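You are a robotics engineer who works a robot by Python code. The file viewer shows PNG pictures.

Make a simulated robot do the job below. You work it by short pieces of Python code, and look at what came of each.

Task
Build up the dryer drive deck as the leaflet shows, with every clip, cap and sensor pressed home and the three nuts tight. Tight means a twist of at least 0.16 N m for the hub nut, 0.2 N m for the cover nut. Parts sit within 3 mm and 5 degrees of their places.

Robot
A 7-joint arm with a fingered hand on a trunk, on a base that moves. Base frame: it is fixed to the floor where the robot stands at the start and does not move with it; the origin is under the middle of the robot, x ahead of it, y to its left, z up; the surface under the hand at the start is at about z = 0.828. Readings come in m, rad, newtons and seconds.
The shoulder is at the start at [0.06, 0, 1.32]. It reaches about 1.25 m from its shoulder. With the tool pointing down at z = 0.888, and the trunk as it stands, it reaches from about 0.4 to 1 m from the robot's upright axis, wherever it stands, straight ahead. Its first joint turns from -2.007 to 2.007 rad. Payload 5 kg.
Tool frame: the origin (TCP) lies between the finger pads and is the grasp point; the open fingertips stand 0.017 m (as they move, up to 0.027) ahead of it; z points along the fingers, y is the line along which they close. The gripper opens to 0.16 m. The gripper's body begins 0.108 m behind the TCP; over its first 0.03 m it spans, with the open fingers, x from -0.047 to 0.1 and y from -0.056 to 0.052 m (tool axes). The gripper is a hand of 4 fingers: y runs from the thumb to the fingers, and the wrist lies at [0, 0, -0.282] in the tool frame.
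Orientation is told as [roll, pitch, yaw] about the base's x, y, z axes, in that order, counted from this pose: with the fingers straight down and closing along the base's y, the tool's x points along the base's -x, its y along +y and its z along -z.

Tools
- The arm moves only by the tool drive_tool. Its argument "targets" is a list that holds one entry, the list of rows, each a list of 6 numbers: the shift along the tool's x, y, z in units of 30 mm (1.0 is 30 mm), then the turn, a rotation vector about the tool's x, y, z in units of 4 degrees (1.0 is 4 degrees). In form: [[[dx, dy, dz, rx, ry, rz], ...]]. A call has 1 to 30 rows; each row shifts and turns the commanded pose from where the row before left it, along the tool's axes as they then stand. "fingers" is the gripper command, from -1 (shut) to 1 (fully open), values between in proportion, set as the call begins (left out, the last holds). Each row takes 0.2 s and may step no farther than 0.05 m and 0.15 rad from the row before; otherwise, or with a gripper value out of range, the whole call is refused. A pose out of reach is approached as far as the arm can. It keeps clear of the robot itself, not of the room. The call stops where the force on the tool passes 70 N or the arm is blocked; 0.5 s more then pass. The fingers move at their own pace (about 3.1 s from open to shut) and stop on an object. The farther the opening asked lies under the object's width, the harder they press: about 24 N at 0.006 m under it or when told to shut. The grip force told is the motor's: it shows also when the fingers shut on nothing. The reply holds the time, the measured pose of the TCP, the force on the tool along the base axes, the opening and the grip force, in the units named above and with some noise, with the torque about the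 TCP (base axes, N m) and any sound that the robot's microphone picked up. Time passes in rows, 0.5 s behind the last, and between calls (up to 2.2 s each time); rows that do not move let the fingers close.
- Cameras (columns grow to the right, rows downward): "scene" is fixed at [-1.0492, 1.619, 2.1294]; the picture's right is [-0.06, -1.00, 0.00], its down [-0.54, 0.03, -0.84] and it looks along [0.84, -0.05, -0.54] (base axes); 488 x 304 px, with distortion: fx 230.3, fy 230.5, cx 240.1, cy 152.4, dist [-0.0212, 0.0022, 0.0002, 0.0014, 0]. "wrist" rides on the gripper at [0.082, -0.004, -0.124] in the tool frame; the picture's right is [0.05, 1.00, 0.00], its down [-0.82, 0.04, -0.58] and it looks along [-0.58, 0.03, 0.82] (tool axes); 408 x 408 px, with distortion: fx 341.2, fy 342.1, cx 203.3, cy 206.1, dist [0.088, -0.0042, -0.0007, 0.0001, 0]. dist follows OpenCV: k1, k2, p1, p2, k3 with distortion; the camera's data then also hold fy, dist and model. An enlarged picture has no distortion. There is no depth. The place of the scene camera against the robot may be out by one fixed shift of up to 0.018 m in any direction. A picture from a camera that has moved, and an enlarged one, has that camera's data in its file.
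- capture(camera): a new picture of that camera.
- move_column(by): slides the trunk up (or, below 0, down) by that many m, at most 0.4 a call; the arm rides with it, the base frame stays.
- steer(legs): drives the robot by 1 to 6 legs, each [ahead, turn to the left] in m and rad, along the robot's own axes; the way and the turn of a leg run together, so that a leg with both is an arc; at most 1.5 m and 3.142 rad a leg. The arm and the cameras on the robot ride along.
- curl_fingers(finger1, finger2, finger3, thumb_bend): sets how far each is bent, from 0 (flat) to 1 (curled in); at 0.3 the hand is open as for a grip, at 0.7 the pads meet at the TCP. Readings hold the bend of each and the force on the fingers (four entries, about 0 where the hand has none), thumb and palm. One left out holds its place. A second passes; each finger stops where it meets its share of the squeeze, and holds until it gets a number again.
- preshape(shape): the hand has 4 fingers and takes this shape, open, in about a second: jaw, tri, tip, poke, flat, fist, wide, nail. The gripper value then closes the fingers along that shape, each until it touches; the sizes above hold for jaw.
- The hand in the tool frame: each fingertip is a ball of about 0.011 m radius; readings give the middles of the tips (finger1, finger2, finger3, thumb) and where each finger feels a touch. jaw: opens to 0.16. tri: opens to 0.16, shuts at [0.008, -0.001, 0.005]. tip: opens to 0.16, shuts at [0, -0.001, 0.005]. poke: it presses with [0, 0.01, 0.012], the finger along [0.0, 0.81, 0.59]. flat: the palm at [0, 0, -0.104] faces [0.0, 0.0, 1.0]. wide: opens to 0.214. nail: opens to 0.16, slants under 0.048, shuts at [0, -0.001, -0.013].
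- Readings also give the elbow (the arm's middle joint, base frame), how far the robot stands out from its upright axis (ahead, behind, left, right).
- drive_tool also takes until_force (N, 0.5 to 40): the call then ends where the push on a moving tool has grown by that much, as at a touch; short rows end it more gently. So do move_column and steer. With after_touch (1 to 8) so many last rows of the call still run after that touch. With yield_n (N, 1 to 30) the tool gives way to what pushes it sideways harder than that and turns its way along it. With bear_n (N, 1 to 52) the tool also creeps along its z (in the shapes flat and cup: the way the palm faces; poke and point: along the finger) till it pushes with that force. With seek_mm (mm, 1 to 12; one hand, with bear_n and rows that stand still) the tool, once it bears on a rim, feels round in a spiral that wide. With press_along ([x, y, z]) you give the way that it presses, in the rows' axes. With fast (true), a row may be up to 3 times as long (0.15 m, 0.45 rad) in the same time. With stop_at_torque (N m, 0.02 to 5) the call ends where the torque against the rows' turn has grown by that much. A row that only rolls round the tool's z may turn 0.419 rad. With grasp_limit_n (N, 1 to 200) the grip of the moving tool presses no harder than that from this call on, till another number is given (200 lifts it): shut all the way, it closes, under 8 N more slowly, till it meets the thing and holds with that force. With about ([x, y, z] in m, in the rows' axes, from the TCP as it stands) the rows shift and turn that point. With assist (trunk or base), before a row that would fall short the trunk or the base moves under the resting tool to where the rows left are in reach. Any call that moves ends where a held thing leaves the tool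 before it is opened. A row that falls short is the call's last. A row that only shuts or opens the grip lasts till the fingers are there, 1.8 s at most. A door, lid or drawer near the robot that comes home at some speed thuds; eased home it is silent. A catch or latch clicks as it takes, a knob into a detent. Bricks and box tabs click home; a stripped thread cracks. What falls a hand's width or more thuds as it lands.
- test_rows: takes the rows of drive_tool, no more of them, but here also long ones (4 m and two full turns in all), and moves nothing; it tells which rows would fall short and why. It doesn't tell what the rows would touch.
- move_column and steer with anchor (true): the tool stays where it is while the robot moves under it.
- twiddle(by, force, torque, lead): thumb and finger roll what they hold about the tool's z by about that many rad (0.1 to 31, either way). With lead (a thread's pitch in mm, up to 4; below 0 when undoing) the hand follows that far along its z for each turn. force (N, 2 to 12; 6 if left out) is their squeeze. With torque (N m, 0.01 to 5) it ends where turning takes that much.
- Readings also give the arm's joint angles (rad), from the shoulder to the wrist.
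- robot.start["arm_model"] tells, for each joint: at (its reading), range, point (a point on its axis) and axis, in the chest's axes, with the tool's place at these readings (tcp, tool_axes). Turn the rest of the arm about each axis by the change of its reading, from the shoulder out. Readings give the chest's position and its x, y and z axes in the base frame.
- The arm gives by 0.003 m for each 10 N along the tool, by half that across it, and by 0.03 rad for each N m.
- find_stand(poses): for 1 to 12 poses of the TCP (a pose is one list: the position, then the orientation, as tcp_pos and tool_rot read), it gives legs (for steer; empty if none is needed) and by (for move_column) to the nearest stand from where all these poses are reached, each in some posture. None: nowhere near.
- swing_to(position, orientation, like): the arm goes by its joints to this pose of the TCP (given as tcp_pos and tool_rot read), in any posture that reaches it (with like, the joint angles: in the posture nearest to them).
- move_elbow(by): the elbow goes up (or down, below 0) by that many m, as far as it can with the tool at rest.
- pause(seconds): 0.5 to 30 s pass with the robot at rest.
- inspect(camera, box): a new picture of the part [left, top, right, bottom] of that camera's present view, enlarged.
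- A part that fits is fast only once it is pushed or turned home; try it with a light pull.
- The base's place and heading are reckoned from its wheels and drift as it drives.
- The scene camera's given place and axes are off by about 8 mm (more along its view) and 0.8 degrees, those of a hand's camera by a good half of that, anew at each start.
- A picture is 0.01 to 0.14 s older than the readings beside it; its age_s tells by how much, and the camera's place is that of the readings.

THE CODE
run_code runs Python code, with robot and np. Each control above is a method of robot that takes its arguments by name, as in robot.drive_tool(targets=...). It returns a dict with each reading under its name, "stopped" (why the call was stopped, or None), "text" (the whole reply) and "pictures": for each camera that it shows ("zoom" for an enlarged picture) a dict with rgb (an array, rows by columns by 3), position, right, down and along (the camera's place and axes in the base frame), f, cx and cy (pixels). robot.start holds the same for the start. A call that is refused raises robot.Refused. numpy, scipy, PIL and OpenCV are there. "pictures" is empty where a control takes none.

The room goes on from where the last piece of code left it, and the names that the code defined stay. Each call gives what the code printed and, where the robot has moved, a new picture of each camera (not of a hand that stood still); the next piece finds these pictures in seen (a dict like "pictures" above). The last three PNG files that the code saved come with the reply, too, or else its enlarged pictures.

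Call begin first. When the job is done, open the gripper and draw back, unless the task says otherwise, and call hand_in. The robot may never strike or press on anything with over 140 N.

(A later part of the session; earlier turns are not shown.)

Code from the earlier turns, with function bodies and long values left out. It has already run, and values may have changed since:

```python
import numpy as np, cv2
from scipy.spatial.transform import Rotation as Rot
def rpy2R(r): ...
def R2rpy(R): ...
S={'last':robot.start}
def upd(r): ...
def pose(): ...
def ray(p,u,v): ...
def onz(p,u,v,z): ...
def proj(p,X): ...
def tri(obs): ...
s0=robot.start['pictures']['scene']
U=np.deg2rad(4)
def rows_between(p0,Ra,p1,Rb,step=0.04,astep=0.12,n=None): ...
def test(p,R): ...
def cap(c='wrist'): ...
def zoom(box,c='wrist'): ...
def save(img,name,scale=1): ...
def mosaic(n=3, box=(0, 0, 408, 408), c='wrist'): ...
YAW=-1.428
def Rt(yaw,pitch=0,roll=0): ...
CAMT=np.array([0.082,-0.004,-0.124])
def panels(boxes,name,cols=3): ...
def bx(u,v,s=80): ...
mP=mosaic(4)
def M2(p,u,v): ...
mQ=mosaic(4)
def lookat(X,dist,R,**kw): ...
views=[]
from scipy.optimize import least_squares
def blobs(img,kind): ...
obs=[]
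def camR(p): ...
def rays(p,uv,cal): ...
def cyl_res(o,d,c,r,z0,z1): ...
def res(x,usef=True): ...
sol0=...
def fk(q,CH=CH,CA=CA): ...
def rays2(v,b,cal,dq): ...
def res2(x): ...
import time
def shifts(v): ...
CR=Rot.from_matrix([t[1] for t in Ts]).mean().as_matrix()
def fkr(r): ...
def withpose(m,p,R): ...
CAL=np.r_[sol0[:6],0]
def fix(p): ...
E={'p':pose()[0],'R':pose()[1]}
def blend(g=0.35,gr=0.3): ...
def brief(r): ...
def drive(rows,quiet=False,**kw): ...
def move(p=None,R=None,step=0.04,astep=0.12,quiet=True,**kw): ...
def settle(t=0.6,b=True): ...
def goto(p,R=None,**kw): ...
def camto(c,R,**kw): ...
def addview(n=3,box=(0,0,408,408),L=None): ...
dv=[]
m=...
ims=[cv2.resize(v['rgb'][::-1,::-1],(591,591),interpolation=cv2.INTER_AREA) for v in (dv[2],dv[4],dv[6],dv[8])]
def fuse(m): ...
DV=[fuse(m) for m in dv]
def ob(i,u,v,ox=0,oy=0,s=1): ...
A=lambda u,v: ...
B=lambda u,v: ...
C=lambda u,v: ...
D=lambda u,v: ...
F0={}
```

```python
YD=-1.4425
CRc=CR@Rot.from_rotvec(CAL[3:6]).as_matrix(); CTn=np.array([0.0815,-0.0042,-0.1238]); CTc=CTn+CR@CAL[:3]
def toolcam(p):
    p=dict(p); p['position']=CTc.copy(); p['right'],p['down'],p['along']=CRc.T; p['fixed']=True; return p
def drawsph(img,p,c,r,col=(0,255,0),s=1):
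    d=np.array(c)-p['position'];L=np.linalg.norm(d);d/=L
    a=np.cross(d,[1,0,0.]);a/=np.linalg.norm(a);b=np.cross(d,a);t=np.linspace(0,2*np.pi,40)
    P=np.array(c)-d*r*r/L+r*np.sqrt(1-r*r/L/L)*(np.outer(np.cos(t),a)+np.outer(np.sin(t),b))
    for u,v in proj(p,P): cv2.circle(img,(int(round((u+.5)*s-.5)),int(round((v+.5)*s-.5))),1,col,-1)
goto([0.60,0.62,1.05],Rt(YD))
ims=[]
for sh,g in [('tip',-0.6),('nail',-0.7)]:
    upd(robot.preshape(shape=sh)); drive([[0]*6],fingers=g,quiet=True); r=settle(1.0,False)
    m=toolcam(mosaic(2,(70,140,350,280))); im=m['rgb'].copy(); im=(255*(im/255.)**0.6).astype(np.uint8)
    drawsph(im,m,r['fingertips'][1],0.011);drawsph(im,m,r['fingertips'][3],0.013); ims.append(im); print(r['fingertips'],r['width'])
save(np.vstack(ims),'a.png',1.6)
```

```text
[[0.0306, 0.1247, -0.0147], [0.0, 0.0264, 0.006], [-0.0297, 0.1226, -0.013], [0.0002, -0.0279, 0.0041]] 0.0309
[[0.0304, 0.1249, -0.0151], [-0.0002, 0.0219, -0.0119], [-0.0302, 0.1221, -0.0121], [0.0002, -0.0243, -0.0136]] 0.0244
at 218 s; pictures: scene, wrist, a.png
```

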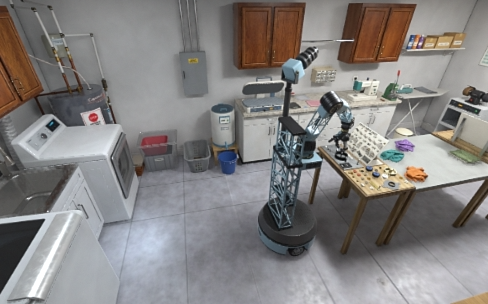

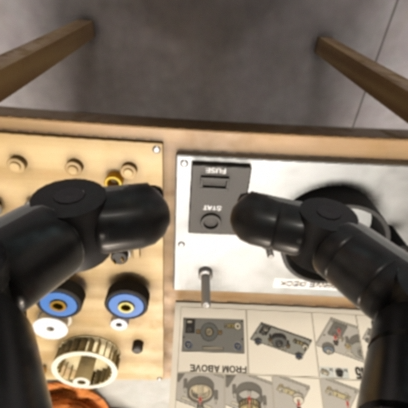

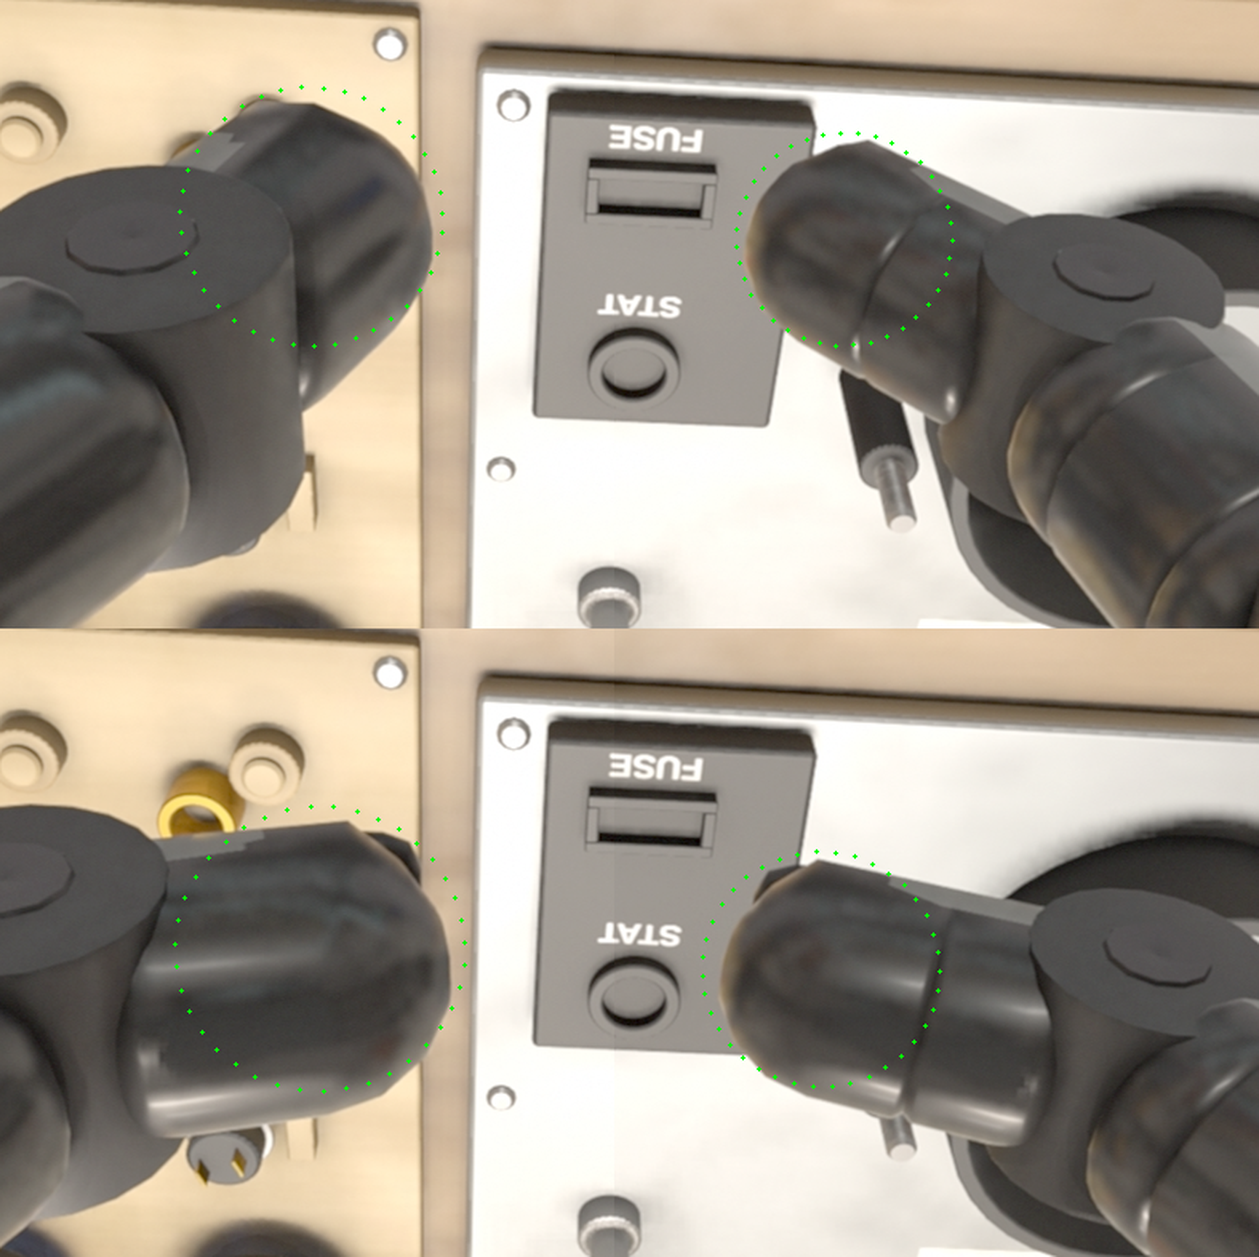

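```python
def ortho(p,c,half,ppm=8000,yaw=None,normal=None):
    # top view of plane z=c[2]; picture up = away from robot (deck frame)
    yaw=YD if yaw is None else yaw
    a=np.array([np.cos(yaw),np.sin(yaw),0]);b=np.array([np.sin(yaw),-np.cos(yaw),0]) # ahead, right
    n=int(2*half*ppm);g=(np.arange(n)-(n-1)/2)/ppm
    X=np.array(c)+g[None,:,None]*b-g[:,None,None]*a
    d=X.reshape(-1,3)-p['position'];zc=d@p['along']
    if p.get('dist') is not None: uv=proj(p,X.reshape(-1,3))
    else: uv=np.c_[p['f']*(d@p['right'])/zc+p['cx'],p['f']*(d@p['down'])/zc+p['cy']]
    uv=uv.reshape(n,n,2).astype(np.float32)
    return cv2.remap(p['rgb'],uv[...,0],uv[...,1],cv2.INTER_CUBIC)
AH=np.array([np.cos(YD),np.sin(YD),0]);RT=np.array([np.sin(YD),-np.cos(YD),0]);UP=np.array([0,0,1.])
# height of deck label by best agreement among views
def planez(Vs,c,half,zs):
    out=[]
    for z in zs:
        ims=[cv2.GaussianBlur(ortho(v,[c[0],c[1],z],half,4000).mean(2),(0,0),2.5) for v in Vs]
        ims=[i-cv2.GaussianBlur(i,(0,0),10) for i in ims]; ims=[i/i.std() for i in ims]
        out.append(np.mean(ims,0).std())
    return zs[int(np.argmax(out))],np.max(out)
print(planez([DV[i] for i in (0,1,2,4,5,8)],[0.83,0.365],0.015,np.arange(0.826,0.842,0.0005)))
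upd(robot.preshape(shape='tip')); drive([[0]*6],fingers=-0.8,quiet=True)
goto([0.93,0.47,0.95],Rt(YD)); goto([0.93,0.47,0.865])
r=drive([[0,0,0.05,0,0,0]]*20,until_force=3); print(r['fingertips'],r['finger forces'])
r=settle(0.6,False); brief(r); print(r['fingertips'],r['finger forces']); print(r['text'])
```

```text
(np.float64(0.834499999999999), np.float64(0.6846948989149804))
t 231.7 pos [0.9294, 0.47, 0.8502] rot [-0.003, -0.003, -1.442] F [-0.5, -0.5, 1.0] T [0.03, 0.03, 0.0] w 0.0164 g 0.0 STOP stopped in row 12: the force on the tool changed by as much as was asked; the commanded pose now lies on the row's line, as far along as the tool got
   > touch: [-, -, -, [0.0012, -0.0222, 0.0188]]
   > stopped in row 12: the force on the tool changed by as much as was asked; the commanded pose now lies on the row's line, as far along as the tool got
[[0.0296, 0.125, -0.0147], [0.0002, 0.018, 0.0066], [-0.03, 0.1251, -0.0147], [0.0004, -0.0209, 0.0039]] [0.1, 0.0, 0.0, 0.0, 1.5, 0.0]
t 232.3 pos [0.9294, 0.47, 0.8503] rot [-0.001, -0.003, -1.442] F [-0.8, -0.4, 0.6] T [-0.03, 0.06, 0.05] w 0.0164 g 0.1  
   > mean force: [0.85, -0.51, 0.86]
   > touch: [-, -, -, [0.0015, -0.0232, 0.0188]]
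[[0.0296, 0.125, -0.0147], [0.0002, 0.018, 0.0066], [-0.03, 0.1251, -0.0147], [0.0004, -0.0209, 0.0039]] [0.0, 0.0, 0.1, 0.0, 1.4, 0.0]
time_s: 232.3
tcp_pos: [0.9294, 0.47, 0.8503]
tool_rot: [-0.001, -0.003, -1.442]
ft_force: [-0.8, -0.4, 0.6]
mean force: [0.85, -0.51, 0.86]
ft_torque: [-0.03, 0.06, 0.05]
width: 0.0164
grasp_force: 0.1
shape: tip
bend: [0.01, 0.66, 0.02, 0.66]
finger forces: [0.0, 0.0, 0.1, 0.0, 1.4, 0.0]
fingertips: [[0.0296, 0.125, -0.0147], [0.0002, 0.018, 0.0066], [-0.03, 0.1251, -0.0147], [0.0004, -0.0209, 0.0039]]
touch: [-, -, -, [0.0015, -0.0232, 0.0188]]
joint angles: [0.215, 0.888, 0.925, 2.005, -1.028, 0.812, -0.225]
elbow: [0.5832, 0.5419, 1.434]
trunk travel left (down, up): [-0.495, 0.495]
robot x, y, heading: [0.5727, 1.0075, -1.426]
stands out: [0.635, 0.31, 0.418, 0.35]
chest position: [0.5733, 1.0056, 1.1399]
chest axes: [[0.142, -0.9899, -0.0001], [0.9899, 0.142, -0.0001], [0.0001, -0.0001, 1.0]]
at 232 s; pictures: scene, wrist
```

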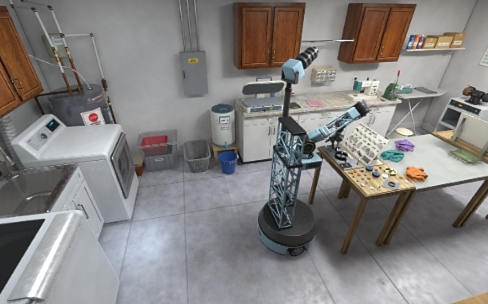

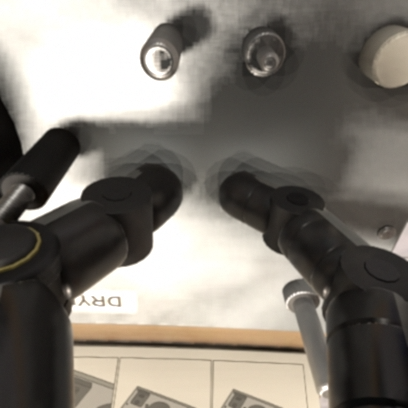

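```python
move(E['p']+[0,0,0.12]); move([0.6,0.55,1.05]); goto([0.35,0.58,1.1],Rt(-0.64,0.55))
ims=[]
for sh,g in [('tip',-0.1),('tip',-0.6),('nail',-0.6),('jaw',-0.2)]:
    upd(robot.preshape(shape=sh)); drive([[0]*6],fingers=g,quiet=True); r=settle(1.0,False)
    p,R=pose(); u,v=proj(s0,p+R@[0,0.02,-0.12])[0]
    z=zoom([u-40,v-25,u+40,v+25],'scene')
    n=800; ys=np.linspace(-0.15,0.17,640); zs=np.linspace(-0.30,0.04,680)
    X=p+ys[None,:,None]*R[:,1]+zs[:,None,None]*R[:,2]
    uv=proj(z,X.reshape(-1,3)).reshape(680,640,2).astype(np.float32)
    im=cv2.remap(z['rgb'],uv[...,0],uv[...,1],cv2.INTER_CUBIC); im=(255*(im/255.)**0.55).astype(np.uint8)
    for k,t in enumerate(r['fingertips']): cv2.circle(im,(int((t[1]+0.15)*2000),int((t[2]+0.30)*2000)),24,(0,255,0),1)
    for a in range(0,680,100): cv2.line(im,(0,a),(640,a),(255,0,0),1)
    for a in range(0,640,100): cv2.line(im,(a,0),(a,680),(255,0,0),1)
    ims.append(im)
save(np.vstack([np.hstack(ims[:2]),np.hstack(ims[2:])]),'a.png')
```

```text
at 256 s; pictures: scene, wrist, a.png
```

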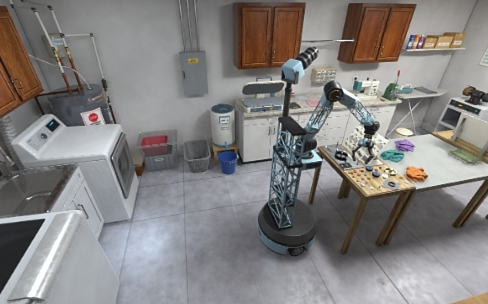

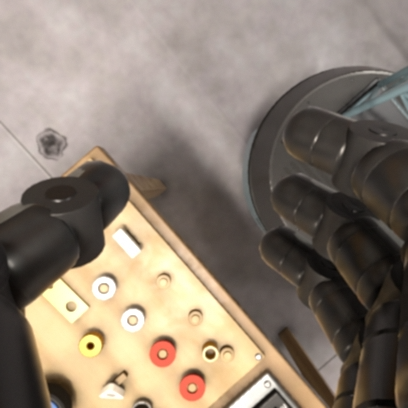

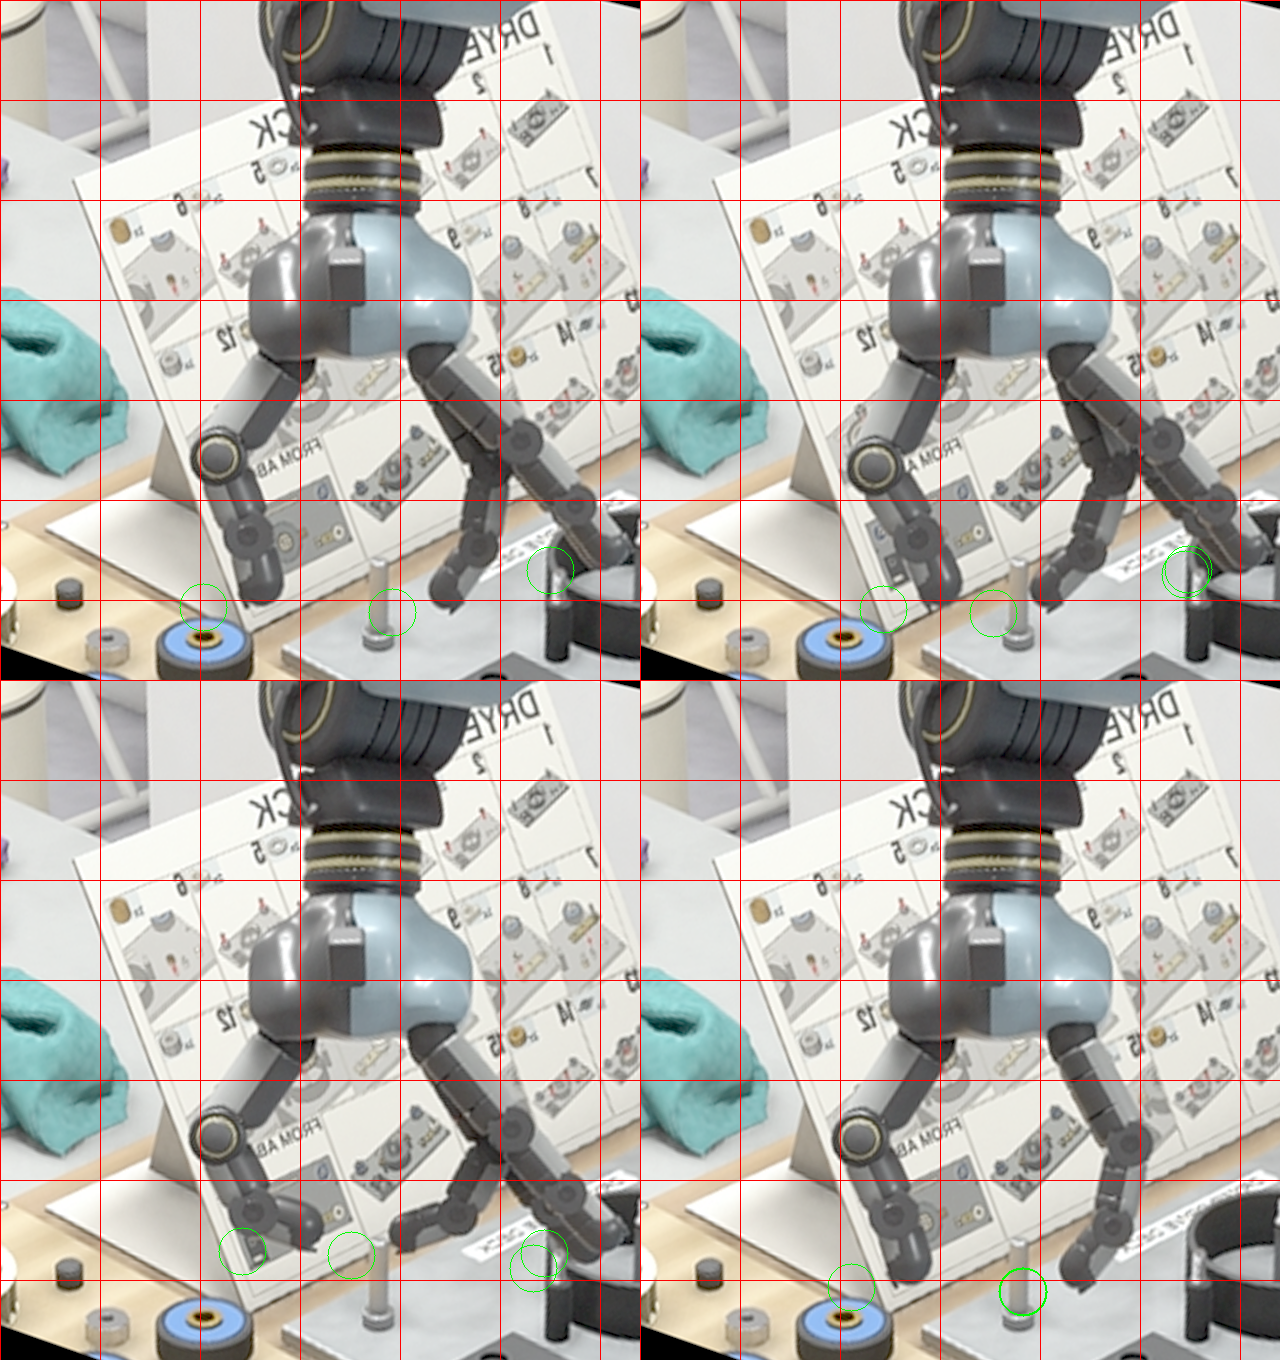

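```python
# SIFT tracks on deck views (leaflet/labels) + circles on board views + manual deck points
from scipy.sparse import lil_matrix
def rawfuse(m):
    o=dict(m)
    if 'Ep' in m: a=withpose(m,m['Ep'],m['ER']); w=0.6
    else: a=withpose(m,m['tcp'],m['R']); w=0.5
    o['position']=(1-w)*np.array(m['position'])+w*a['position']
    Rc=Rot.from_matrix([camR(m),camR(a)]).mean([1-w,w]).as_matrix(); o['right'],o['down'],o['along']=Rc.T; return o
CT=CTn.copy()
ALL=[rawfuse(m) for m in views+dv]; nb=len(views)
sift=cv2.SIFT_create(6000)
kd=[]
for v in ALL:
    k,d=sift.detectAndCompute(cv2.cvtColor(v['rgb'],cv2.COLOR_RGB2GRAY),None); kd.append((np.array([a.pt for a in k]),d))
bf=cv2.BFMatcher(); pairs=[]
FX=[fix(v) for v in ALL]
for i in range(len(ALL)):
    for j in range(i+1,len(ALL)):
        ms=[a for a,b in bf.knnMatch(kd[i][1],kd[j][1],k=2) if a.distance<0.65*b.distance]; good=[]
        for a in ms:
            u1,u2=kd[i][0][a.queryIdx],kd[j][0][a.trainIdx]
            o1,d1=ray(FX[i],*u1);o2,d2=ray(FX[j],*u2)
            if d1@d2>0.985: continue
            X,e=tri([(FX[i],*u1),(FX[j],*u2)])
            if np.abs(e).max()<5 and 0.82<X[2]<1.14 and 0.6<X[0]<1.1 and X[1]<0.42: good.append((u1,u2,X))
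        if len(good)>=8:
            idx=np.random.RandomState(0).permutation(len(good))[:40]
            pairs.append((i,j,np.array([good[k][0] for k in idx]),np.array([good[k][1] for k in idx])))
print([(i,j,len(a)) for i,j,a,b in pairs])
def vr(i,uv,cal,dp):
    v=ALL[i];o,d=rays(v,uv,np.r_[cal,0]); return o+dp[i,:3],d@Rot.from_rotvec(dp[i,3:]).as_matrix().T
MAN=[[ob(0,1020,496),C(311,774),D(997,862),A(510,60)],[ob(1,548,468),A(168,270),B(879,170),D(714,627)],[ob(0,341,758),ob(1,1466,827),A(497,183),B(1012,478),C(216,989),D(744,790)],[ob(0,709,794),C(330,908),D(815,868)],[ob(1,1076,815),A(418,248),B(900,365),C(77,1103)],[ob(1,836,1047),A(414,361),B(790,374)],[ob(1,677,1046),A(372,404),B(763,342)],[ob(0,1122,793),C(385,841),D(970,989)],[ob(1,425,746),A(183,400),B(805,229)],[ob(0,998,937),C(407,895),D(874,988)]]
MAN=[[(nb+[k for k in range(len(DV)) if DV[k] is p][0],u,v) for p,u,v in o] for o in MAN]
def res3(x):
    cal=x[:6];P=x[6:18].reshape(4,3);rb,rr,tb,tr=x[18:22];dp=x[22:].reshape(-1,6);out=[]
    for i,j,b in obs:
        o,d=vr(i,b[::3],cal,dp); r,t=(rb,tb) if j<2 else (rr,tr)
        out.append(cyl_res(o,d,P[j],r,P[j,2]-t,P[j,2])/(0.0002 if j<2 else 0.0004))
    for i,j,a,b in pairs:
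        o1,d1=vr(i,a,cal,dp);o2,d2=vr(j,b,cal,dp);n=np.cross(d1,d2);n/=np.linalg.norm(n,axis=1)[:,None]
        out.append(n@(o2-o1)/0.0003)
    for o_ in MAN:
        rs=[vr(i,np.array([[u,v]]),cal,dp) for i,u,v in o_];Ms=[np.eye(3)-np.outer(d[0],d[0])/(d[0]@d[0]) for o,d in rs]
        X=np.linalg.solve(sum(Ms),sum(M@o for M,(o,d) in zip(Ms,rs)))
        out+= [M@(X-o)/0.0005 for M,(o,d) in zip(Ms,rs)]
    return np.r_[np.concatenate(out),(dp/[5e-4,5e-4,5e-4,1.2e-3,1.2e-3,1.2e-3]).ravel(),cal/[4e-3,4e-3,6e-3,.01,.01,.01],(tb-0.0005)/3e-4,(tr-0.002)/5e-4]
t0=time.time()
s=least_squares(res3,np.r_[CAL[:6],sol0[7:23],np.zeros(6*len(ALL))],loss='soft_l1',f_scale=2,x_scale=0.001,max_nfev=12)
cov=np.linalg.inv(s.jac.T@s.jac)
print(time.time()-t0,s.x[:6].round(4),np.sqrt(np.diag(cov))[:6].round(4),'\n',s.x[6:18].reshape(4,3).round(4),s.x[18:22].round(4),np.sqrt(np.mean(s.fun**2)),s.x[22:].reshape(-1,6).std(0).round(4))
```

```text
[(0, 1, 29), (0, 8, 40), (0, 9, 21), (0, 11, 19), (0, 16, 15), (0, 17, 12), (0, 19, 22), (1, 2, 25), (1, 8, 40), (1, 9, 9), (1, 11, 10), (1, 17, 15), (1, 19, 18), (8, 9, 8), (8, 10, 14), (8, 11, 34), (8, 16, 27), (8, 17, 40), (8, 19, 31), (9, 10, 34), (10, 19, 10), (11, 12, 40), (11, 13, 40), (11, 14, 40), (11, 15, 40), (11, 16, 40), (11, 17, 40), (11, 18, 40), (11, 19, 40), (12, 13, 40), (12, 14, 40), (12, 15, 40), (12, 16, 40), (12, 17, 40), (12, 18, 40), (12, 19, 40), (13, 14, 40), (13, 15, 40), (13, 16, 40), (13, 17, 40), (13, 18, 30), (13, 19, 40), (14, 15, 40), (14, 16, 40), (14, 17, 38), (14, 18, 40), (15, 16, 40), (15, 18, 40), (15, 19, 40), (16, 17, 40), (16, 18, 40), (16, 19, 40), (17, 18, 40), (17, 19, 40), (18, 19, 40)]
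73.25664639472961 [-0.0002 -0.0014 -0.0015  0.0078  0.0072 -0.0074] [0.0002 0.0004 0.0006 0.0006 0.0006 0.0008] 
 [[0.5549 0.305  0.862 ]
 [0.4657 0.2935 0.8619]
 [0.5469 0.4448 0.8404]
 [0.4924 0.4378 0.8403]] [0.0239 0.0158 0.0007 0.0017] 1.229871549411272 [0.0003 0.0004 0.0004 0.0009 0.0007 0.0009]
at 256 s; pictures: none, as the robot has not moved
```

```python
CAL=np.r_[s.x[:6],0]; DP=s.x[22:].reshape(-1,6); SOL=s.x.copy()
CRc=CR@Rot.from_rotvec(CAL[3:6]).as_matrix(); CTc=CTn+CR@CAL[:3]
RV=[]
for v,dp in zip(ALL,DP):
    v=fix(v); v['position']=v['position']+dp[:3]; Rc=Rot.from_rotvec(dp[3:]).as_matrix()@camR(v); v['right'],v['down'],v['along']=Rc.T; RV.append(v)
BV=RV[:nb]; DV=RV[nb:]
for n,o in dict(postR=[ob(0,1020,496),C(311,774),D(997,862),A(510,60)],postL=[ob(1,548,468),A(168,270),B(879,170),D(714,627)],
  shaft=[ob(0,341,758),ob(1,1466,827),A(497,183),B(1012,478),C(216,989),D(744,790)],studR=[ob(0,709,794),C(330,908),D(815,868)],studL=[ob(1,1076,815),A(418,248),B(900,365),C(77,1103)],
  pivot=[ob(1,836,1047),A(414,361),B(790,374)],pin=[ob(1,677,1046),A(372,404),B(763,342)],pad=[ob(1,478,1050),A(311,461),B(729,302)],
  stat=[ob(0,998,937),C(407,895),D(874,988)],fuse=[ob(0,999,1174),C(475,954),D(799,1047)],
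  scrR=[ob(0,1122,793),C(385,841),D(970,989)],scrL=[ob(1,425,746),A(183,400),B(805,229)],
  collarR=[ob(0,993,622),C(310,823),D(984,904)],shb=[ob(0,415,880),ob(1,1351,943),A(473,243),B(989,508),D(764,849)],shoL=[ob(1,1060,858),A(412,268),B(899,382)]).items():
    X,e=tri(o); F0[n]=X; print(n,X.round(4),np.abs(e).max())
print(planez([DV[i] for i in (0,1,2,4,5,8)],[0.83,0.365],0.015,np.arange(0.826,0.842,0.0005)))
fP,fQ=fix(mP),fix(mQ)
PP={}
for n,(a,b) in dict(red1=((457,1179),(461,845)),st1=((802,1205),(941,880)),st2=((969,1217),(1172,896)),bush=((492,1330),(488,1008)),stat=((529,970),(585,636)),fuse=((1041,1422),(1338,1115)),clip2=((1183,1238),(1472,934)),clip3=((1186,227),(1223,236)),nut1=((847,1025),(982,706)),nut2=((1044,229),(1096,222)),hub=((607,561),(694,377)),cap=((555,390),(649,283)),wheel=((787,259),(879,165)),pul=((895,558),(993,371)),rol1=((518,735),(599,423)),rol2=((798,751),(911,440)),cover=((1204,627),(1319,415)),armS=((1109,1071),(1318,776)),armB=((1000,1069),(1178,771)),covN=((1191,864),(1358,610)),covF=((1191,431),(1260,342)),peg1=((435,1367),(391,1066)),peg2=((630,1384),(689,1086)),boardc=((320,1460),(166,1233)),blk1=((476,980),(511,672))).items():
    X,e=tri([(fP,*M2(fP,*a)),(fQ,*M2(fQ,*b))]); PP[n]=X; print(n,X.round(4),np.abs(e).max())
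```

```text
postR [0.6557 0.3602 0.8908] 3.0
postL [1.0018 0.405  0.8919] 2.2
shaft [0.7876 0.4659 0.898 ] 2.9
studR [0.7103 0.4558 0.8917] 1.5
studL [0.8648 0.4754 0.8917] 1.8
pivot [0.9058 0.5258 0.8641] 0.8
pin [0.9403 0.53   0.8544] 2.0
pad [0.9868 0.5363 0.8455] 4.5
stat [0.6427 0.4567 0.8481] 0.8
fuse [0.6357 0.5118 0.8462] 5.6
scrR [0.6147 0.4032 0.8334] 0.3
scrL [1.0303 0.4571 0.8336] 1.0
collarR [0.6559 0.3606 0.8415] 2.8
shb [0.7873 0.4663 0.8365] 3.4
shoL [0.8647 0.4758 0.8713] 2.2
(np.float64(0.8324999999999992), np.float64(0.9759336347319436))
red1 [0.5447 0.4454 0.8421] 0.8
st1 [0.4362 0.4314 0.8413] 1.0
st2 [0.3847 0.4245 0.841 ] 0.2
bush [0.5227 0.4864 0.8435] 0.6
stat [0.536  0.3773 0.8492] 0.7
fuse [0.3548 0.4771 0.8471] 0.3
clip2 [0.3179 0.4178 0.8371] 0.7
clip3 [0.3641 0.0678 0.8368] 2.4
nut1 [0.4328 0.3743 0.843 ] 0.9
nut2 [0.4157 0.0822 0.8433] 1.1
hub [0.5435 0.2354 0.843 ] 1.4
cap [0.5757 0.1764 0.8442] 1.9
wheel [0.4993 0.1318 0.8768] 2.4
pul [0.4456 0.2181 0.8485] 2.0
rol1 [0.5528 0.3059 0.8665] 1.1
rol2 [0.464  0.2941 0.8665] 1.2
cover [0.3409 0.2235 0.8498] 1.0
armS [0.3472 0.3719 0.8343] 0.9
armB [0.3818 0.3782 0.8347] 0.3
covN [0.3304 0.3    0.8332] 0.6
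covF [0.351  0.1451 0.8324] 1.1
peg1 [0.5382 0.5013 0.8399] 0.8
peg2 [0.4782 0.4935 0.8408] 1.7
boardc [0.5698 0.5382 0.8288] 0.5
blk1 [0.555  0.3838 0.8386] 0.1
at 256 s; pictures: none, as the robot has not moved
```

```python
from scipy.ndimage import map_coordinates, gaussian_filter
def pj(p,X):
    d=np.atleast_2d(X)-p['position'];z=d@p['along']
    if p.get('dist') is not None: return proj(p,X)
    return np.c_[p['f']*(d@p['right'])/z+p['cx'],p['f']*(d@p['down'])/z+p['cy']]
def circle(r,z=0,c=(0,0),n=60,a0=0,a1=2*np.pi):
    t=np.linspace(a0,a1,n,endpoint=False)
    return np.c_[c[0]+r*np.cos(t),c[1]+r*np.sin(t),np.full(n,z)],np.c_[-np.sin(t),np.cos(t),np.zeros(n)]
def seg(a,b,n=15,m=0.1):
    a,b=np.array(a,float),np.array(b,float);t=np.linspace(m,1-m,n)[:,None]
    return a+t*(b-a),np.tile((b-a)/np.linalg.norm(b-a),(n,1))
def edgefind(p,X,T,k):
    if '_g' not in p: p['_g']=gaussian_filter(np.sqrt(p['rgb'].astype(np.float32)+8)*12,(1,1,0))
    u=pj(p,X);t=pj(p,X+T*1e-4)-u;t/=np.linalg.norm(t,axis=1)[:,None];n=np.c_[t[:,1],-t[:,0]]
    ppm=p['f']/((X.mean(0)-p['position'])@p['along']);kk=max(2.5,k*ppm)
    ss=np.arange(-kk-1,kk+1.01,0.5);prof=0
    for off in(-1.5,0,1.5):
        Q=u[:,None]+n[:,None]*ss[None,:,None]+t[:,None]*off
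        prof=prof+np.stack([map_coordinates(p['_g'][...,c],[Q[...,1],Q[...,0]],order=1,mode='nearest') for c in range(3)],-1)/3
    g=np.linalg.norm(prof[:,2:]-prof[:,:-2],axis=2);s2=ss[1:-1]
    i=np.argmax(g*(1-0.4*(s2/kk)**2),1);i=np.clip(i,1,len(s2)-2);ar=np.arange(len(i))
    a,b,c=g[ar,i-1],g[ar,i],g[ar,i+1];den=np.minimum(a-2*b+c,-1e-6);d=s2[i]+0.5*np.clip(0.5*(a-c)/den,-1,1)
    h,w=p['rgb'].shape[:2];ok=(b>=a)&(b>=c)&(b>1.5)&(u[:,0]>5)&(u[:,0]<w-5)&(u[:,1]>5)&(u[:,1]<h-5)
    return u+n*d[:,None],n,ok*np.minimum(b/6,1),ppm
def fitm(pics,model,x0,free,R=None,ks=(0.002,0.0012,0.0007,0.0004),mask=None,prior=None):
    # x=[x,y,z,rx,ry,rz,extra...]; model(extra)-> list of (points,tangents)
    x=np.array(x0,float);free=list(free);R=np.eye(3) if R is None else R;xi=x.copy()
    def world(x):
        cs=model(x[6:]);P=np.vstack([c[0] for c in cs]);T=np.vstack([c[1] for c in cs]);M=Rot.from_rotvec([x[3],x[4],0]).as_matrix()@Rot.from_rotvec([0,0,x[5]]).as_matrix()@R
        return P@M.T+x[:3],T@M.T
    for k in ks:
        X,T=world(x);Ed=[edgefind(p,X,T,k) for p in pics]
        if mask is not None: Ed=[(e,n,w*mask(p,X),m) for p,(e,n,w,m) in zip(pics,Ed)]
        def f(q):
            y=x.copy();y[free]=q;X,_=world(y)
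            o=np.concatenate([((pj(p,X)-e)*n).sum(1)*w/m*1000 for p,(e,n,w,m) in zip(pics,Ed)])
            if prior: o=np.r_[o,np.concatenate([np.full(25,(y[i]-xi[i])/sg*0.04) for i,sg in prior.items()])]
            return o
        s=least_squares(f,x[free],loss='cauchy',f_scale=max(k*200,0.08),x_scale=[0.001 if(i<3 or i>5) else 0.05 for i in free]);x[free]=s.x
    X,_=world(x);w=np.concatenate([e[2] for e in Ed]);rs=np.abs(s.fun[:len(w)])[w>0.3]
    return x,X,(float(np.mean(rs<0.12)) if len(rs) else 0,len(rs))
def overlay(p,X,size=400,pad=0.35,gam=0.75,extra=None):
    u=pj(p,X);c=(u.max(0)+u.min(0))/2;h=(u.max(0)-u.min(0)).max()*(0.5+pad);k=size/(2*h)
    M=np.array([[-k,0,size/2+k*c[0]],[0,-k,size/2+k*c[1]]])
    im=cv2.warpAffine(p['rgb'],M,(size,size),flags=cv2.INTER_CUBIC);im=(255*(im/255.)**gam).astype(np.uint8)
    for a in u@M[:,:2].T+M[:,2]: cv2.circle(im,(int(round(a[0]*16)),int(round(a[1]*16))),16,(0,255,0),-1,cv2.LINE_AA,4)
    if extra is not None:
        for a in pj(p,extra)@M[:,:2].T+M[:,2]: cv2.circle(im,(int(round(a[0]*16)),int(round(a[1]*16))),20,(255,0,255),-1,cv2.LINE_AA,4)
    return im
def grid(ims,name='a.png',cols=4):
    ims=list(ims);cols=min(cols,len(ims))
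    while len(ims)%cols: ims.append(np.zeros_like(ims[0]))
    save(np.vstack([np.hstack(ims[i:i+cols]) for i in range(0,len(ims),cols)]),name)
rings=lambda e:[circle(r) for r in e]
PT={};ims=[]
for n,c,rs in [('red1',[0.5469,0.4448,0.8404],[0.016,0.0063]),('red2',[0.4924,0.4378,0.8403],[0.016,0.0063]),('st1',[0.438,0.431,0.840],[0.013,0.0063]),('st2',[0.3865,0.424,0.840],[0.013,0.0063]),
   ('bush',[0.5248,0.486,0.842],[0.009,0.0065]),('nut1',[0.4345,0.374,0.8415],[0.013,0.004]),('hub',[0.5455,0.235,0.8415],[0.0125,0.004]),('rol1',[0.5549,0.305,0.8645],[0.011,0.0065]),('rol2',[0.4657,0.2935,0.8645],[0.011,0.0065]),('pul',[0.4475,0.2175,0.847],[0.024,0.005])]:
    x,X,q=fitm(BV,rings,c+[0,0,0]+rs,[0,1,2,6,7]); PT[n]=x; print(n,x[[0,1,2,6,7]].round(4),q); ims.append(overlay(BV[0],X,300))
grid(ims,cols=5)
```

```text
red1 [0.5469 0.445  0.8405 0.0159 0.0065] (0.5868725868725869, 1036)
red2 [0.4924 0.438  0.8404 0.016  0.0065] (0.6113243761996161, 1042)
st1 [0.438  0.4309 0.8402 0.0134 0.0069] (0.616504854368932, 1030)
st2 [0.3864 0.4243 0.8401 0.0134 0.0069] (0.5073684210526316, 950)
bush [0.5245 0.4859 0.8422 0.0094 0.007 ] (0.5790010193679919, 981)
nut1 [0.4344 0.3742 0.8421 0.0129 0.0048] (0.5790554414784395, 974)
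hub [0.5452 0.235  0.8421 0.0129 0.0046] (0.45928030303030304, 1056)
rol1 [0.5548 0.305  0.8651 0.0105 0.0068] (0.6944151738672286, 949)
rol2 [0.4657 0.2935 0.865  0.0105 0.0068] (0.5913757700205339, 974)
pul [0.4471 0.2183 0.8476 0.0251 0.0052] (0.567820392890552, 1069)
at 256 s; pictures: a.png
```

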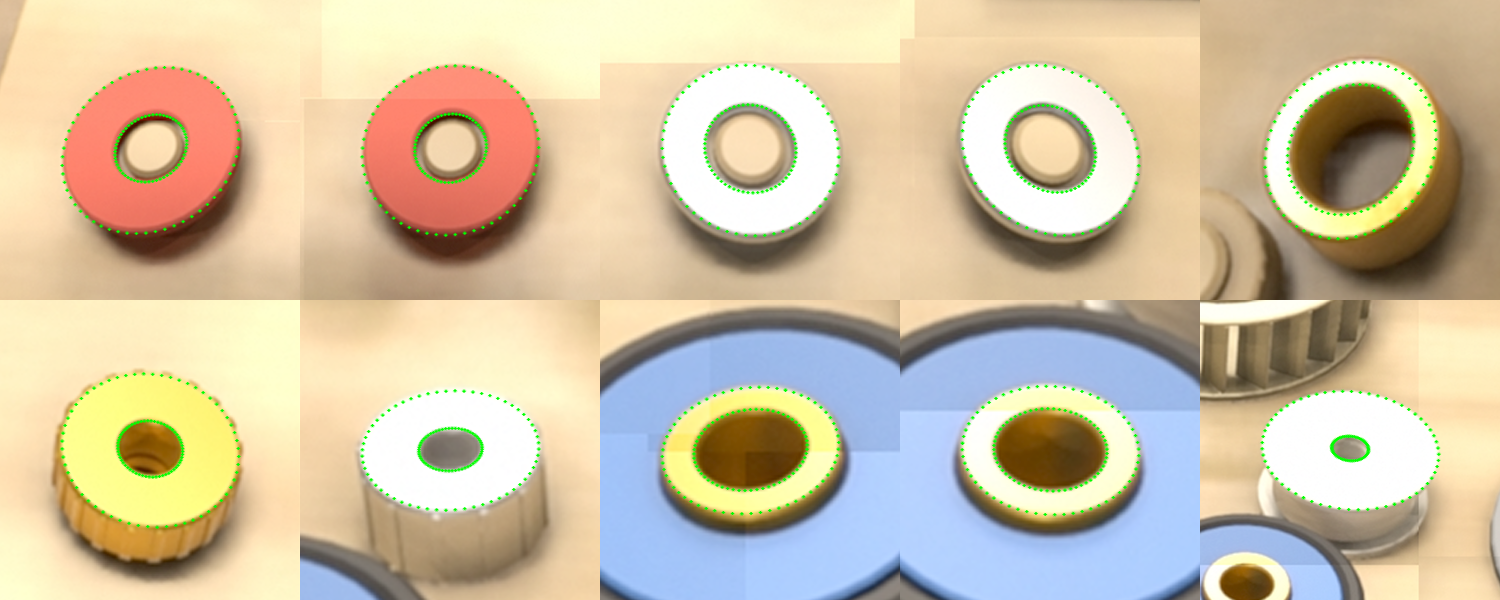

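```python
def vis(Vs,X,m=60):
    out=[]
    for v in Vs:
        u=pj(v,np.array(X))[0];h,w=v['rgb'].shape[:2]
        if 0.13*w<u[0]<0.87*w and m<u[1]<h-m and np.linalg.norm(v['position']-X)<0.47: out.append(v)
    return out
ims=[];DK={}
for n,rs in [('postR',[0.0045]),('postL',[0.0045]),('shaft',[0.0033]),('studR',[0.003]),('studL',[0.003]),('pivot',[0.0045]),('pin',[0.002]),('pad',[0.009]),('stat',[0.0095,0.013]),('collarR',[0.0095]),('shoL',[0.0075])]:
    Vs=vis(DV,F0[n]); x,X,q=fitm(Vs,rings,list(F0[n])+[0,0,0]+rs,[0,1,2]+list(range(6,6+len(rs))),ks=(0.001,0.0007,0.0005,0.0004)); DK[n]=x[:3]; print(n,x[:3].round(4),x[6:].round(4),q,len(Vs)); ims.append(overlay(Vs[0],X,250,0.6))
x,X,q=fitm(DV,rings,[0.7876,0.466,0.870,0,0,0,0.058,0.062],[0,1,2,6,7],ks=(0.004,0.002,0.001,0.0005));print('housing',x.round(4),q); ims.append(overlay(DV[0],X,250,0.05))
for n,c,rs in [('wheel',[0.501,0.132,0.876],[0.0125,0.006]),('wheelrim',[0.501,0.132,0.862],[0.052,0.044]),('cover',[0.3425,0.2235,0.849],[0.028,0.024]),('coverplate',[0.3425,0.2235,0.831],[0.06]),('cap',[0.5775,0.1765,0.843],[0.007]),('nut2',[0.4175,0.082,0.842],[0.013,0.0048])]:
    Vs=vis(BV+[fP,fQ],c,20) or [fP,fQ]; x,X,q=fitm(Vs,rings,c+[0,0,0]+rs,[0,1,2]+list(range(6,6+len(rs))),ks=(0.003,0.002,0.001,0.0005)); PT[n]=x; print(n,x[:3].round(4),x[6:].round(4),q,len(Vs)); ims.append(overlay(Vs[0],X,250,0.1))
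grid(ims,cols=6)
```

```text
postR [0.6553 0.3599 0.8912] [0.0046] (0.6358024691358025, 162) 4
postL [1.0019 0.4052 0.8919] [0.0045] (0.5298013245033113, 151) 4
shaft [0.7877 0.4661 0.8995] [0.0032] (0.6360544217687075, 294) 7
studR [0.7105 0.4559 0.8927] [0.0029] (0.6571428571428571, 245) 5
studL [0.8649 0.476  0.8932] [0.003] (0.5325077399380805, 323) 7
pivot [0.9057 0.5256 0.8641] [0.0046] (0.49375, 160) 5
pin [0.9403 0.5306 0.8561] [0.0018] (0.751412429378531, 177) 4
pad [0.9869 0.5368 0.8452] [0.0089] (0.7538461538461538, 195) 4
stat [0.6427 0.4571 0.8493] [0.0091 0.0126] (0.6165644171779141, 326) 4
collarR [0.6553 0.3601 0.8417] [0.0098] (0.521505376344086, 186) 5
shoL [0.8648 0.4761 0.8718] [0.0078] (0.6118143459915611, 237) 7
housing [0.7876 0.466  0.8717 0.     0.     0.     0.0559 0.0606] (0.5, 610)
wheel [-1.4063 -6.9934 -3.65  ] [0.2544 0.1204] (0.18269230769230768, 104) 1

Python died in this piece (out of memory, or a crash in a library). The names are as they were before it; the robot is as its last call left it.
at 256 s; pictures: none, as the robot has not moved
```

```python
def fitm(pics,model,x0,free,R=None,ks=(0.002,0.0012,0.0007,0.0004),mask=None,prior=None):
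    x=np.array(x0,float);free=list(free);R=np.eye(3) if R is None else R;xi=x.copy()
    lim=np.array([0.012 if(i<3 or i>5) else 0.6 for i in free])
    def world(x):
        cs=model(x[6:]);P=np.vstack([c[0] for c in cs]);T=np.vstack([c[1] for c in cs]);M=Rot.from_rotvec([x[3],x[4],0]).as_matrix()@Rot.from_rotvec([0,0,x[5]]).as_matrix()@R
        return P@M.T+x[:3],T@M.T
    for k in ks:
        X,T=world(x);Ed=[edgefind(p,X,T,k) for p in pics]
        if mask is not None: Ed=[(e,n,w*mask(p,X),m) for p,(e,n,w,m) in zip(pics,Ed)]
        def f(q):
            y=x.copy();y[free]=q;X,_=world(y)
            o=np.concatenate([((pj(p,X)-e)*n).sum(1)*w/m*1000 for p,(e,n,w,m) in zip(pics,Ed)])
            if prior: o=np.r_[o,np.concatenate([np.full(25,(y[i]-xi[i])/sg*0.04) for i,sg in prior.items()])]
            return o
        s=least_squares(f,np.clip(x[free],xi[free]-lim*.999,xi[free]+lim*.999),bounds=(xi[free]-lim,xi[free]+lim),loss='cauchy',f_scale=max(k*200,0.08),x_scale=[0.001 if(i<3 or i>5) else 0.05 for i in free],max_nfev=60);x[free]=s.x
    X,_=world(x);w=np.concatenate([e[2] for e in Ed]);rs=np.abs(s.fun[:len(w)])[w>0.3]
    return x,X,(round(float(np.mean(rs<0.12)),2) if len(rs) else 0,len(rs))
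def vis(Vs,X,m=60,dmax=0.55):
    out=[]
    for v in Vs:
        u=pj(v,np.array(X))[0];h,w=v['rgb'].shape[:2]
        if 0.13*w<u[0]<0.87*w and m<u[1]<h-m and np.linalg.norm(v['position']-X)<dmax: out.append(v)
    return out
DK={k:np.array(v) for k,v in dict(postR=[0.6553,0.3599,0.8915],postL=[1.0019,0.4052,0.8915],shaft=[0.7877,0.4661,0.8995],studR=[0.7105,0.4559,0.893],studL=[0.8649,0.476,0.893],pivot=[0.9057,0.5256,0.8641],pin=[0.9403,0.5306,0.8561],pad=[0.9869,0.5368,0.8452],stat=[0.6427,0.4571,0.8493],fuse=[0.6357,0.5118,0.849]).items()}
ims=[]
for n,c,rs in [('wheel',[0.501,0.132,0.876],[0.0125,0.006]),('wheelrim',[0.501,0.132,0.862],[0.052,0.044]),('cover',[0.3425,0.2235,0.849],[0.028,0.024]),('coverplate',[0.3425,0.2235,0.831],[0.06]),('cap',[0.5775,0.1765,0.843],[0.007]),('nut2',[0.4175,0.082,0.842],[0.013,0.0048])]:
    Vs=vis(BV,c,20)
    if len(Vs)<3: Vs=Vs+[fP,fQ]
    x,X,q=fitm(Vs,rings,c+[0,0,0]+rs,[0,1,2]+list(range(6,6+len(rs))),ks=(0.003,0.002,0.001,0.0005)); PT[n]=x; print(n,x[:3].round(4),x[6:].round(4),q,len(Vs)); ims.append(overlay(Vs[0],X,250,0.1))
grid(ims,cols=6)
import pickle
```

```text
wheel [0.5007 0.132  0.8757] [0.013 0.006] (0.61, 367) 4
wheelrim [0.501  0.1293 0.8594] [0.0518 0.0471] (0.49, 138) 5
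cover [0.3428 0.2229 0.8477] [0.0288 0.0238] (0.67, 355) 4
coverplate [0.3426 0.2228 0.8315] [0.0609] (0.66, 156) 4
cap [0.578  0.1751 0.8422] [0.0087] (0.55, 225) 5
nut2 [0.4173 0.0827 0.8423] [0.0129 0.0042] (0.46, 409) 5
at 256 s; pictures: a.png
```

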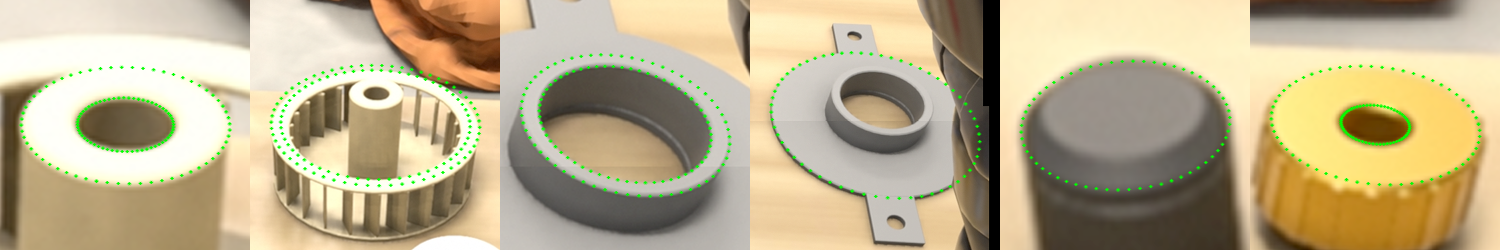

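```python
OB={}
def cyl(n,x,y,r,z): OB.setdefault(n,[]).append((x,y,r,z))
def line(n,a,b,r,z):
    k=int(np.linalg.norm(np.subtract(a,b))/r*2)+2
    for t in np.linspace(0,1,k): cyl(n,a[0]+t*(b[0]-a[0]),a[1]+t*(b[1]-a[1]),r,z)
for n,r in dict(red1=.016,red2=.016,st1=.014,st2=.014,bush=.01,nut1=.0135,nut2=.0135,hub=.0135,pul=.0255,cap=.009,wheel=.013).items(): cyl(n,PT[n][0],PT[n][1],r,PT[n][2])
for n in('rol1','rol2'): cyl(n,PT[n][0],PT[n][1],.0305,.862); cyl(n,PT[n][0],PT[n][1],.011,.865)
for n in('red1','red2','st1','st2','rol1','rol2'): cyl('peg_'+n,PT[n][0],PT[n][1],.009,.8395)
cyl('wheel',.5007,.132,.053,.862); cyl('cover',.3428,.2229,.029,.848); cyl('cover',.3428,.2229,.061,.832); line('cover',(.332,.30),(.353,.145),.014,.832)
cyl('stat',.5375,.377,.013,.856); line('blk1',(.5565,.372),(.555,.394),.005,.838); cyl('clipT',.497,.362,.018,.845); line('blk2',(.489,.365),(.487,.386),.005,.838)
cyl('clip2',.3195,.4175,.018,.836); cyl('clip3',.366,.068,.018,.836); line('fuse',(.344,.476),(.369,.479),.009,.855); line('blk3',(.35,.468),(.368,.470),.005,.836)
for i,(x,y) in enumerate([(.540,.501),(.480,.493),(.422,.486)]): cyl('peg%d'%i,x,y,.0095,.8395)
line('arm',(.302,.366),(.387,.379),.014,.833); cyl('arm',.3025,.366,.009,.872)
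for n,r in dict(postR=.006,postL=.006,shaft=.006,studR=.004,studL=.004,pivot=.006,pin=.003,pad=.01).items(): cyl('D'+n,DK[n][0],DK[n][1],r,DK[n][2])
for n in('postR','postL'): cyl('D'+n,*DK[n][:2],.01,.842)
for n in('studR','studL'): cyl('D'+n,*DK[n][:2],.008,.872)
cyl('Dpin',*DK['pin'][:2],.007,.846)
for t in np.linspace(0,2*np.pi,72,endpoint=False): cyl('housing',.7877+.058*np.cos(t),.4661+.058*np.sin(t),.003,.872)
for a in np.linspace(-.018,.028,4): line('block',(DK['stat']-RT*a+AH*.012)[:2],(DK['stat']-RT*a-AH*.068)[:2],.009,.845)
cyl('Dstat',*DK['stat'][:2],.013,.8495); line('Dfuse',(DK['fuse']+RT*.008)[:2],(DK['fuse']-RT*.008)[:2],.009,.8495)
LB=np.array([.627,.276,.828]);LT=np.array([.641,.186,1.128])
LEAF=np.array([LB+(LT-LB)*a-RT*b for a in np.linspace(0,1,32) for b in np.linspace(0,.415,42)])
def hand(shape,w):
    f=lambda a,b:np.array(a)+(np.array(b)-np.array(a))*(w-0.032)/0.04
    ch=[]
    if shape=='nail':
        th=[(-(w/2+.013),-.0135,.013),(*f((-.053,-.021),(-.068,-.024)),.014),(*f((-.071,-.059),(-.078,-.063)),.016),(-.031,-.105,.016)]
        fi=[(w/2+.011,-.012,.011),(*f((.050,-.020),(.066,-.022)),.012),(*f((.066,-.055),(.074,-.058)),.013),(.036,-.105,.013)]
    else:
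        th=[(-(w/2+.013),.004,.013),(*f((-.040,-.019),(-.055,-.020)),.014),(*f((-.062,-.054),(-.070,-.059)),.016),(-.031,-.105,.016)]
        fi=[(w/2+.011,.006,.011),(*f((.0445,-.012),(.060,-.014)),.012),(*f((.057,-.052),(.066,-.052)),.013),(.036,-.105,.013)]
    idle=[(.124,-.0135,.012),(.108,-.035,.012),(.082,-.068,.013),(.036,-.105,.013)]
    ch=[('thumb',0,th),('f2',0,fi),('f1',.03,fi if shape in('jaw','tri') else idle),('f3',-.03,fi if shape=='jaw' else idle)]
    out=[];nm=[]
    for n,x,c in ch:
        for a,b in zip(c[:-1],c[1:]):
            for t in np.linspace(0,1,7): q=np.array(a)+t*(np.array(b)-np.array(a)); out.append([x,*q]); nm.append(n)
    for x in(-.025,.025):
        for y in(-.03,.03):
            for z in(-.133,-.16): out.append([x,y,z,.03]);nm.append('palm')
    for x in(.06,.085): out.append([x,-.004,-.135,.022]);nm.append('cam')
    for z in(-.2,-.25,-.3): out.append([0,0,z,.06]);nm.append('wrist')
    return np.array(out),nm
def clear(p,R,shape,w,ex=()):
    H,nm=hand(shape,w);P=H[:,:3]@R.T+p;best=(9,'','')
    for n,cs in OB.items():
        if n in ex: continue
        c=np.array(cs);dr=np.maximum(np.linalg.norm(P[:,None,:2]-c[None,:,:2],axis=2)-c[:,2],0);dz=np.maximum(P[:,2:3]-c[:,3],0)
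        d=(np.hypot(dr,dz)-H[:,3:4]).min(1);i=d.argmin()
        if d[i]<best[0]: best=(d[i],n,nm[i])
    d=np.linalg.norm(P[:,None]-LEAF[None],axis=2).min(1)-H[:,3];i=d.argmin()
    if d[i]<best[0]: best=(d[i],'leaflet',nm[i])
    return round(float(best[0])*1000,1),best[1],best[2]
def scan(p,shape,w,ex=(),rng=range(-180,106,15)):
    print(' | '.join('%d:%s %s/%s'%(a,*clear(np.array(p),Rt(YD+np.radians(a)),shape,w,ex)) for a in rng))
for n in('red1','red2'): print(n); scan([*PT[n][:2],.8465],'tip',.042,(n,'peg_'+n))
for n in('postR','postL'): print(n); scan([*DK[n][:2],.852],'tip',.044,('D'+n,))
```

```text
red1
-180:-5.9 red2/f2 | -165:-3.3 red2/f2 | -150:3.4 red2/f2 | -135:3.0 rol2/f1 | -120:-11.2 rol1/f1 | -105:-12.0 rol1/f1 | -90:-12.0 rol1/f3 | -75:-12.0 rol1/f3 | -60:-8.9 bush/thumb | -45:-2.3 bush/thumb | -30:-6.9 DpostR/f3 | -15:-5.0 red2/thumb | 0:-7.7 red2/thumb | 15:-4.9 red2/thumb | 30:1.8 red2/thumb | 45:-1.0 Dfuse/f3 | 60:4.0 stat/thumb | 75:0.9 stat/thumb | 90:-2.2 bush/f2 | 105:-8.1 bush/f2
red2
-180:-7.7 red1/thumb | -165:-5.0 red1/thumb | -150:1.8 red1/thumb | -135:-4.8 rol2/f1 | -120:-12.0 rol2/f1 | -105:-10.3 rol2/f3 | -90:-12.0 rol1/f1 | -75:-10.3 rol1/f1 | -60:-12.0 rol1/f3 | -45:-4.8 rol1/f3 | -30:3.3 red1/f2 | -15:-3.3 red1/f2 | 0:-5.9 red1/f2 | 15:-3.3 red1/f2 | 30:3.2 block/f3 | 45:-0.6 bush/f2 | 60:0.9 bush/f2 | 75:1.0 blk2/thumb | 90:0.9 peg1/f2 | 105:1.8 peg1/f2
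postR
-180:-8.5 rol1/f1 | -165:-8.5 rol1/f1 | -150:-8.5 rol1/f3 | -135:-8.5 rol1/f3 | -120:-7.3 leaflet/f1 | -105:-8.0 leaflet/f1 | -90:-9.3 leaflet/f3 | -75:-7.7 leaflet/f1 | -60:-9.6 leaflet/f3 | -45:-9.4 leaflet/f3 | -30:-8.4 leaflet/f3 | -15:16.6 leaflet/f3 | 0:-10.3 housing/f1 | 15:-5.4 housing/f1 | 30:-12.0 housing/f3 | 45:-5.4 housing/f3 | 60:-12.0 housing/f3 | 75:-4.2 DstudR/f3 | 90:8.5 block/f3 | 105:8.5 block/f3
postL
-180:19.7 leaflet/cam | -165:17.3 leaflet/f1 | -150:-7.4 leaflet/f1 | -135:-10.4 leaflet/f1 | -120:-10.0 leaflet/f1 | -105:-8.6 leaflet/f3 | -90:-8.5 leaflet/f1 | -75:-8.6 leaflet/f3 | -60:-8.2 leaflet/f3 | -45:11.3 leaflet/f3 | -30:35.4 leaflet/f3 | -15:56.3 leaflet/f3 | 0:68.5 leaflet/palm | 15:60.9 leaflet/thumb | 30:52.9 leaflet/thumb | 45:40.5 leaflet/thumb | 60:20.6 Dpad/f1 | 75:8.3 Dpad/f1 | 90:5.0 Dpin/f1 | 105:8.3 Dpad/f3
at 256 s; pictures: none, as the robot has not moved
```

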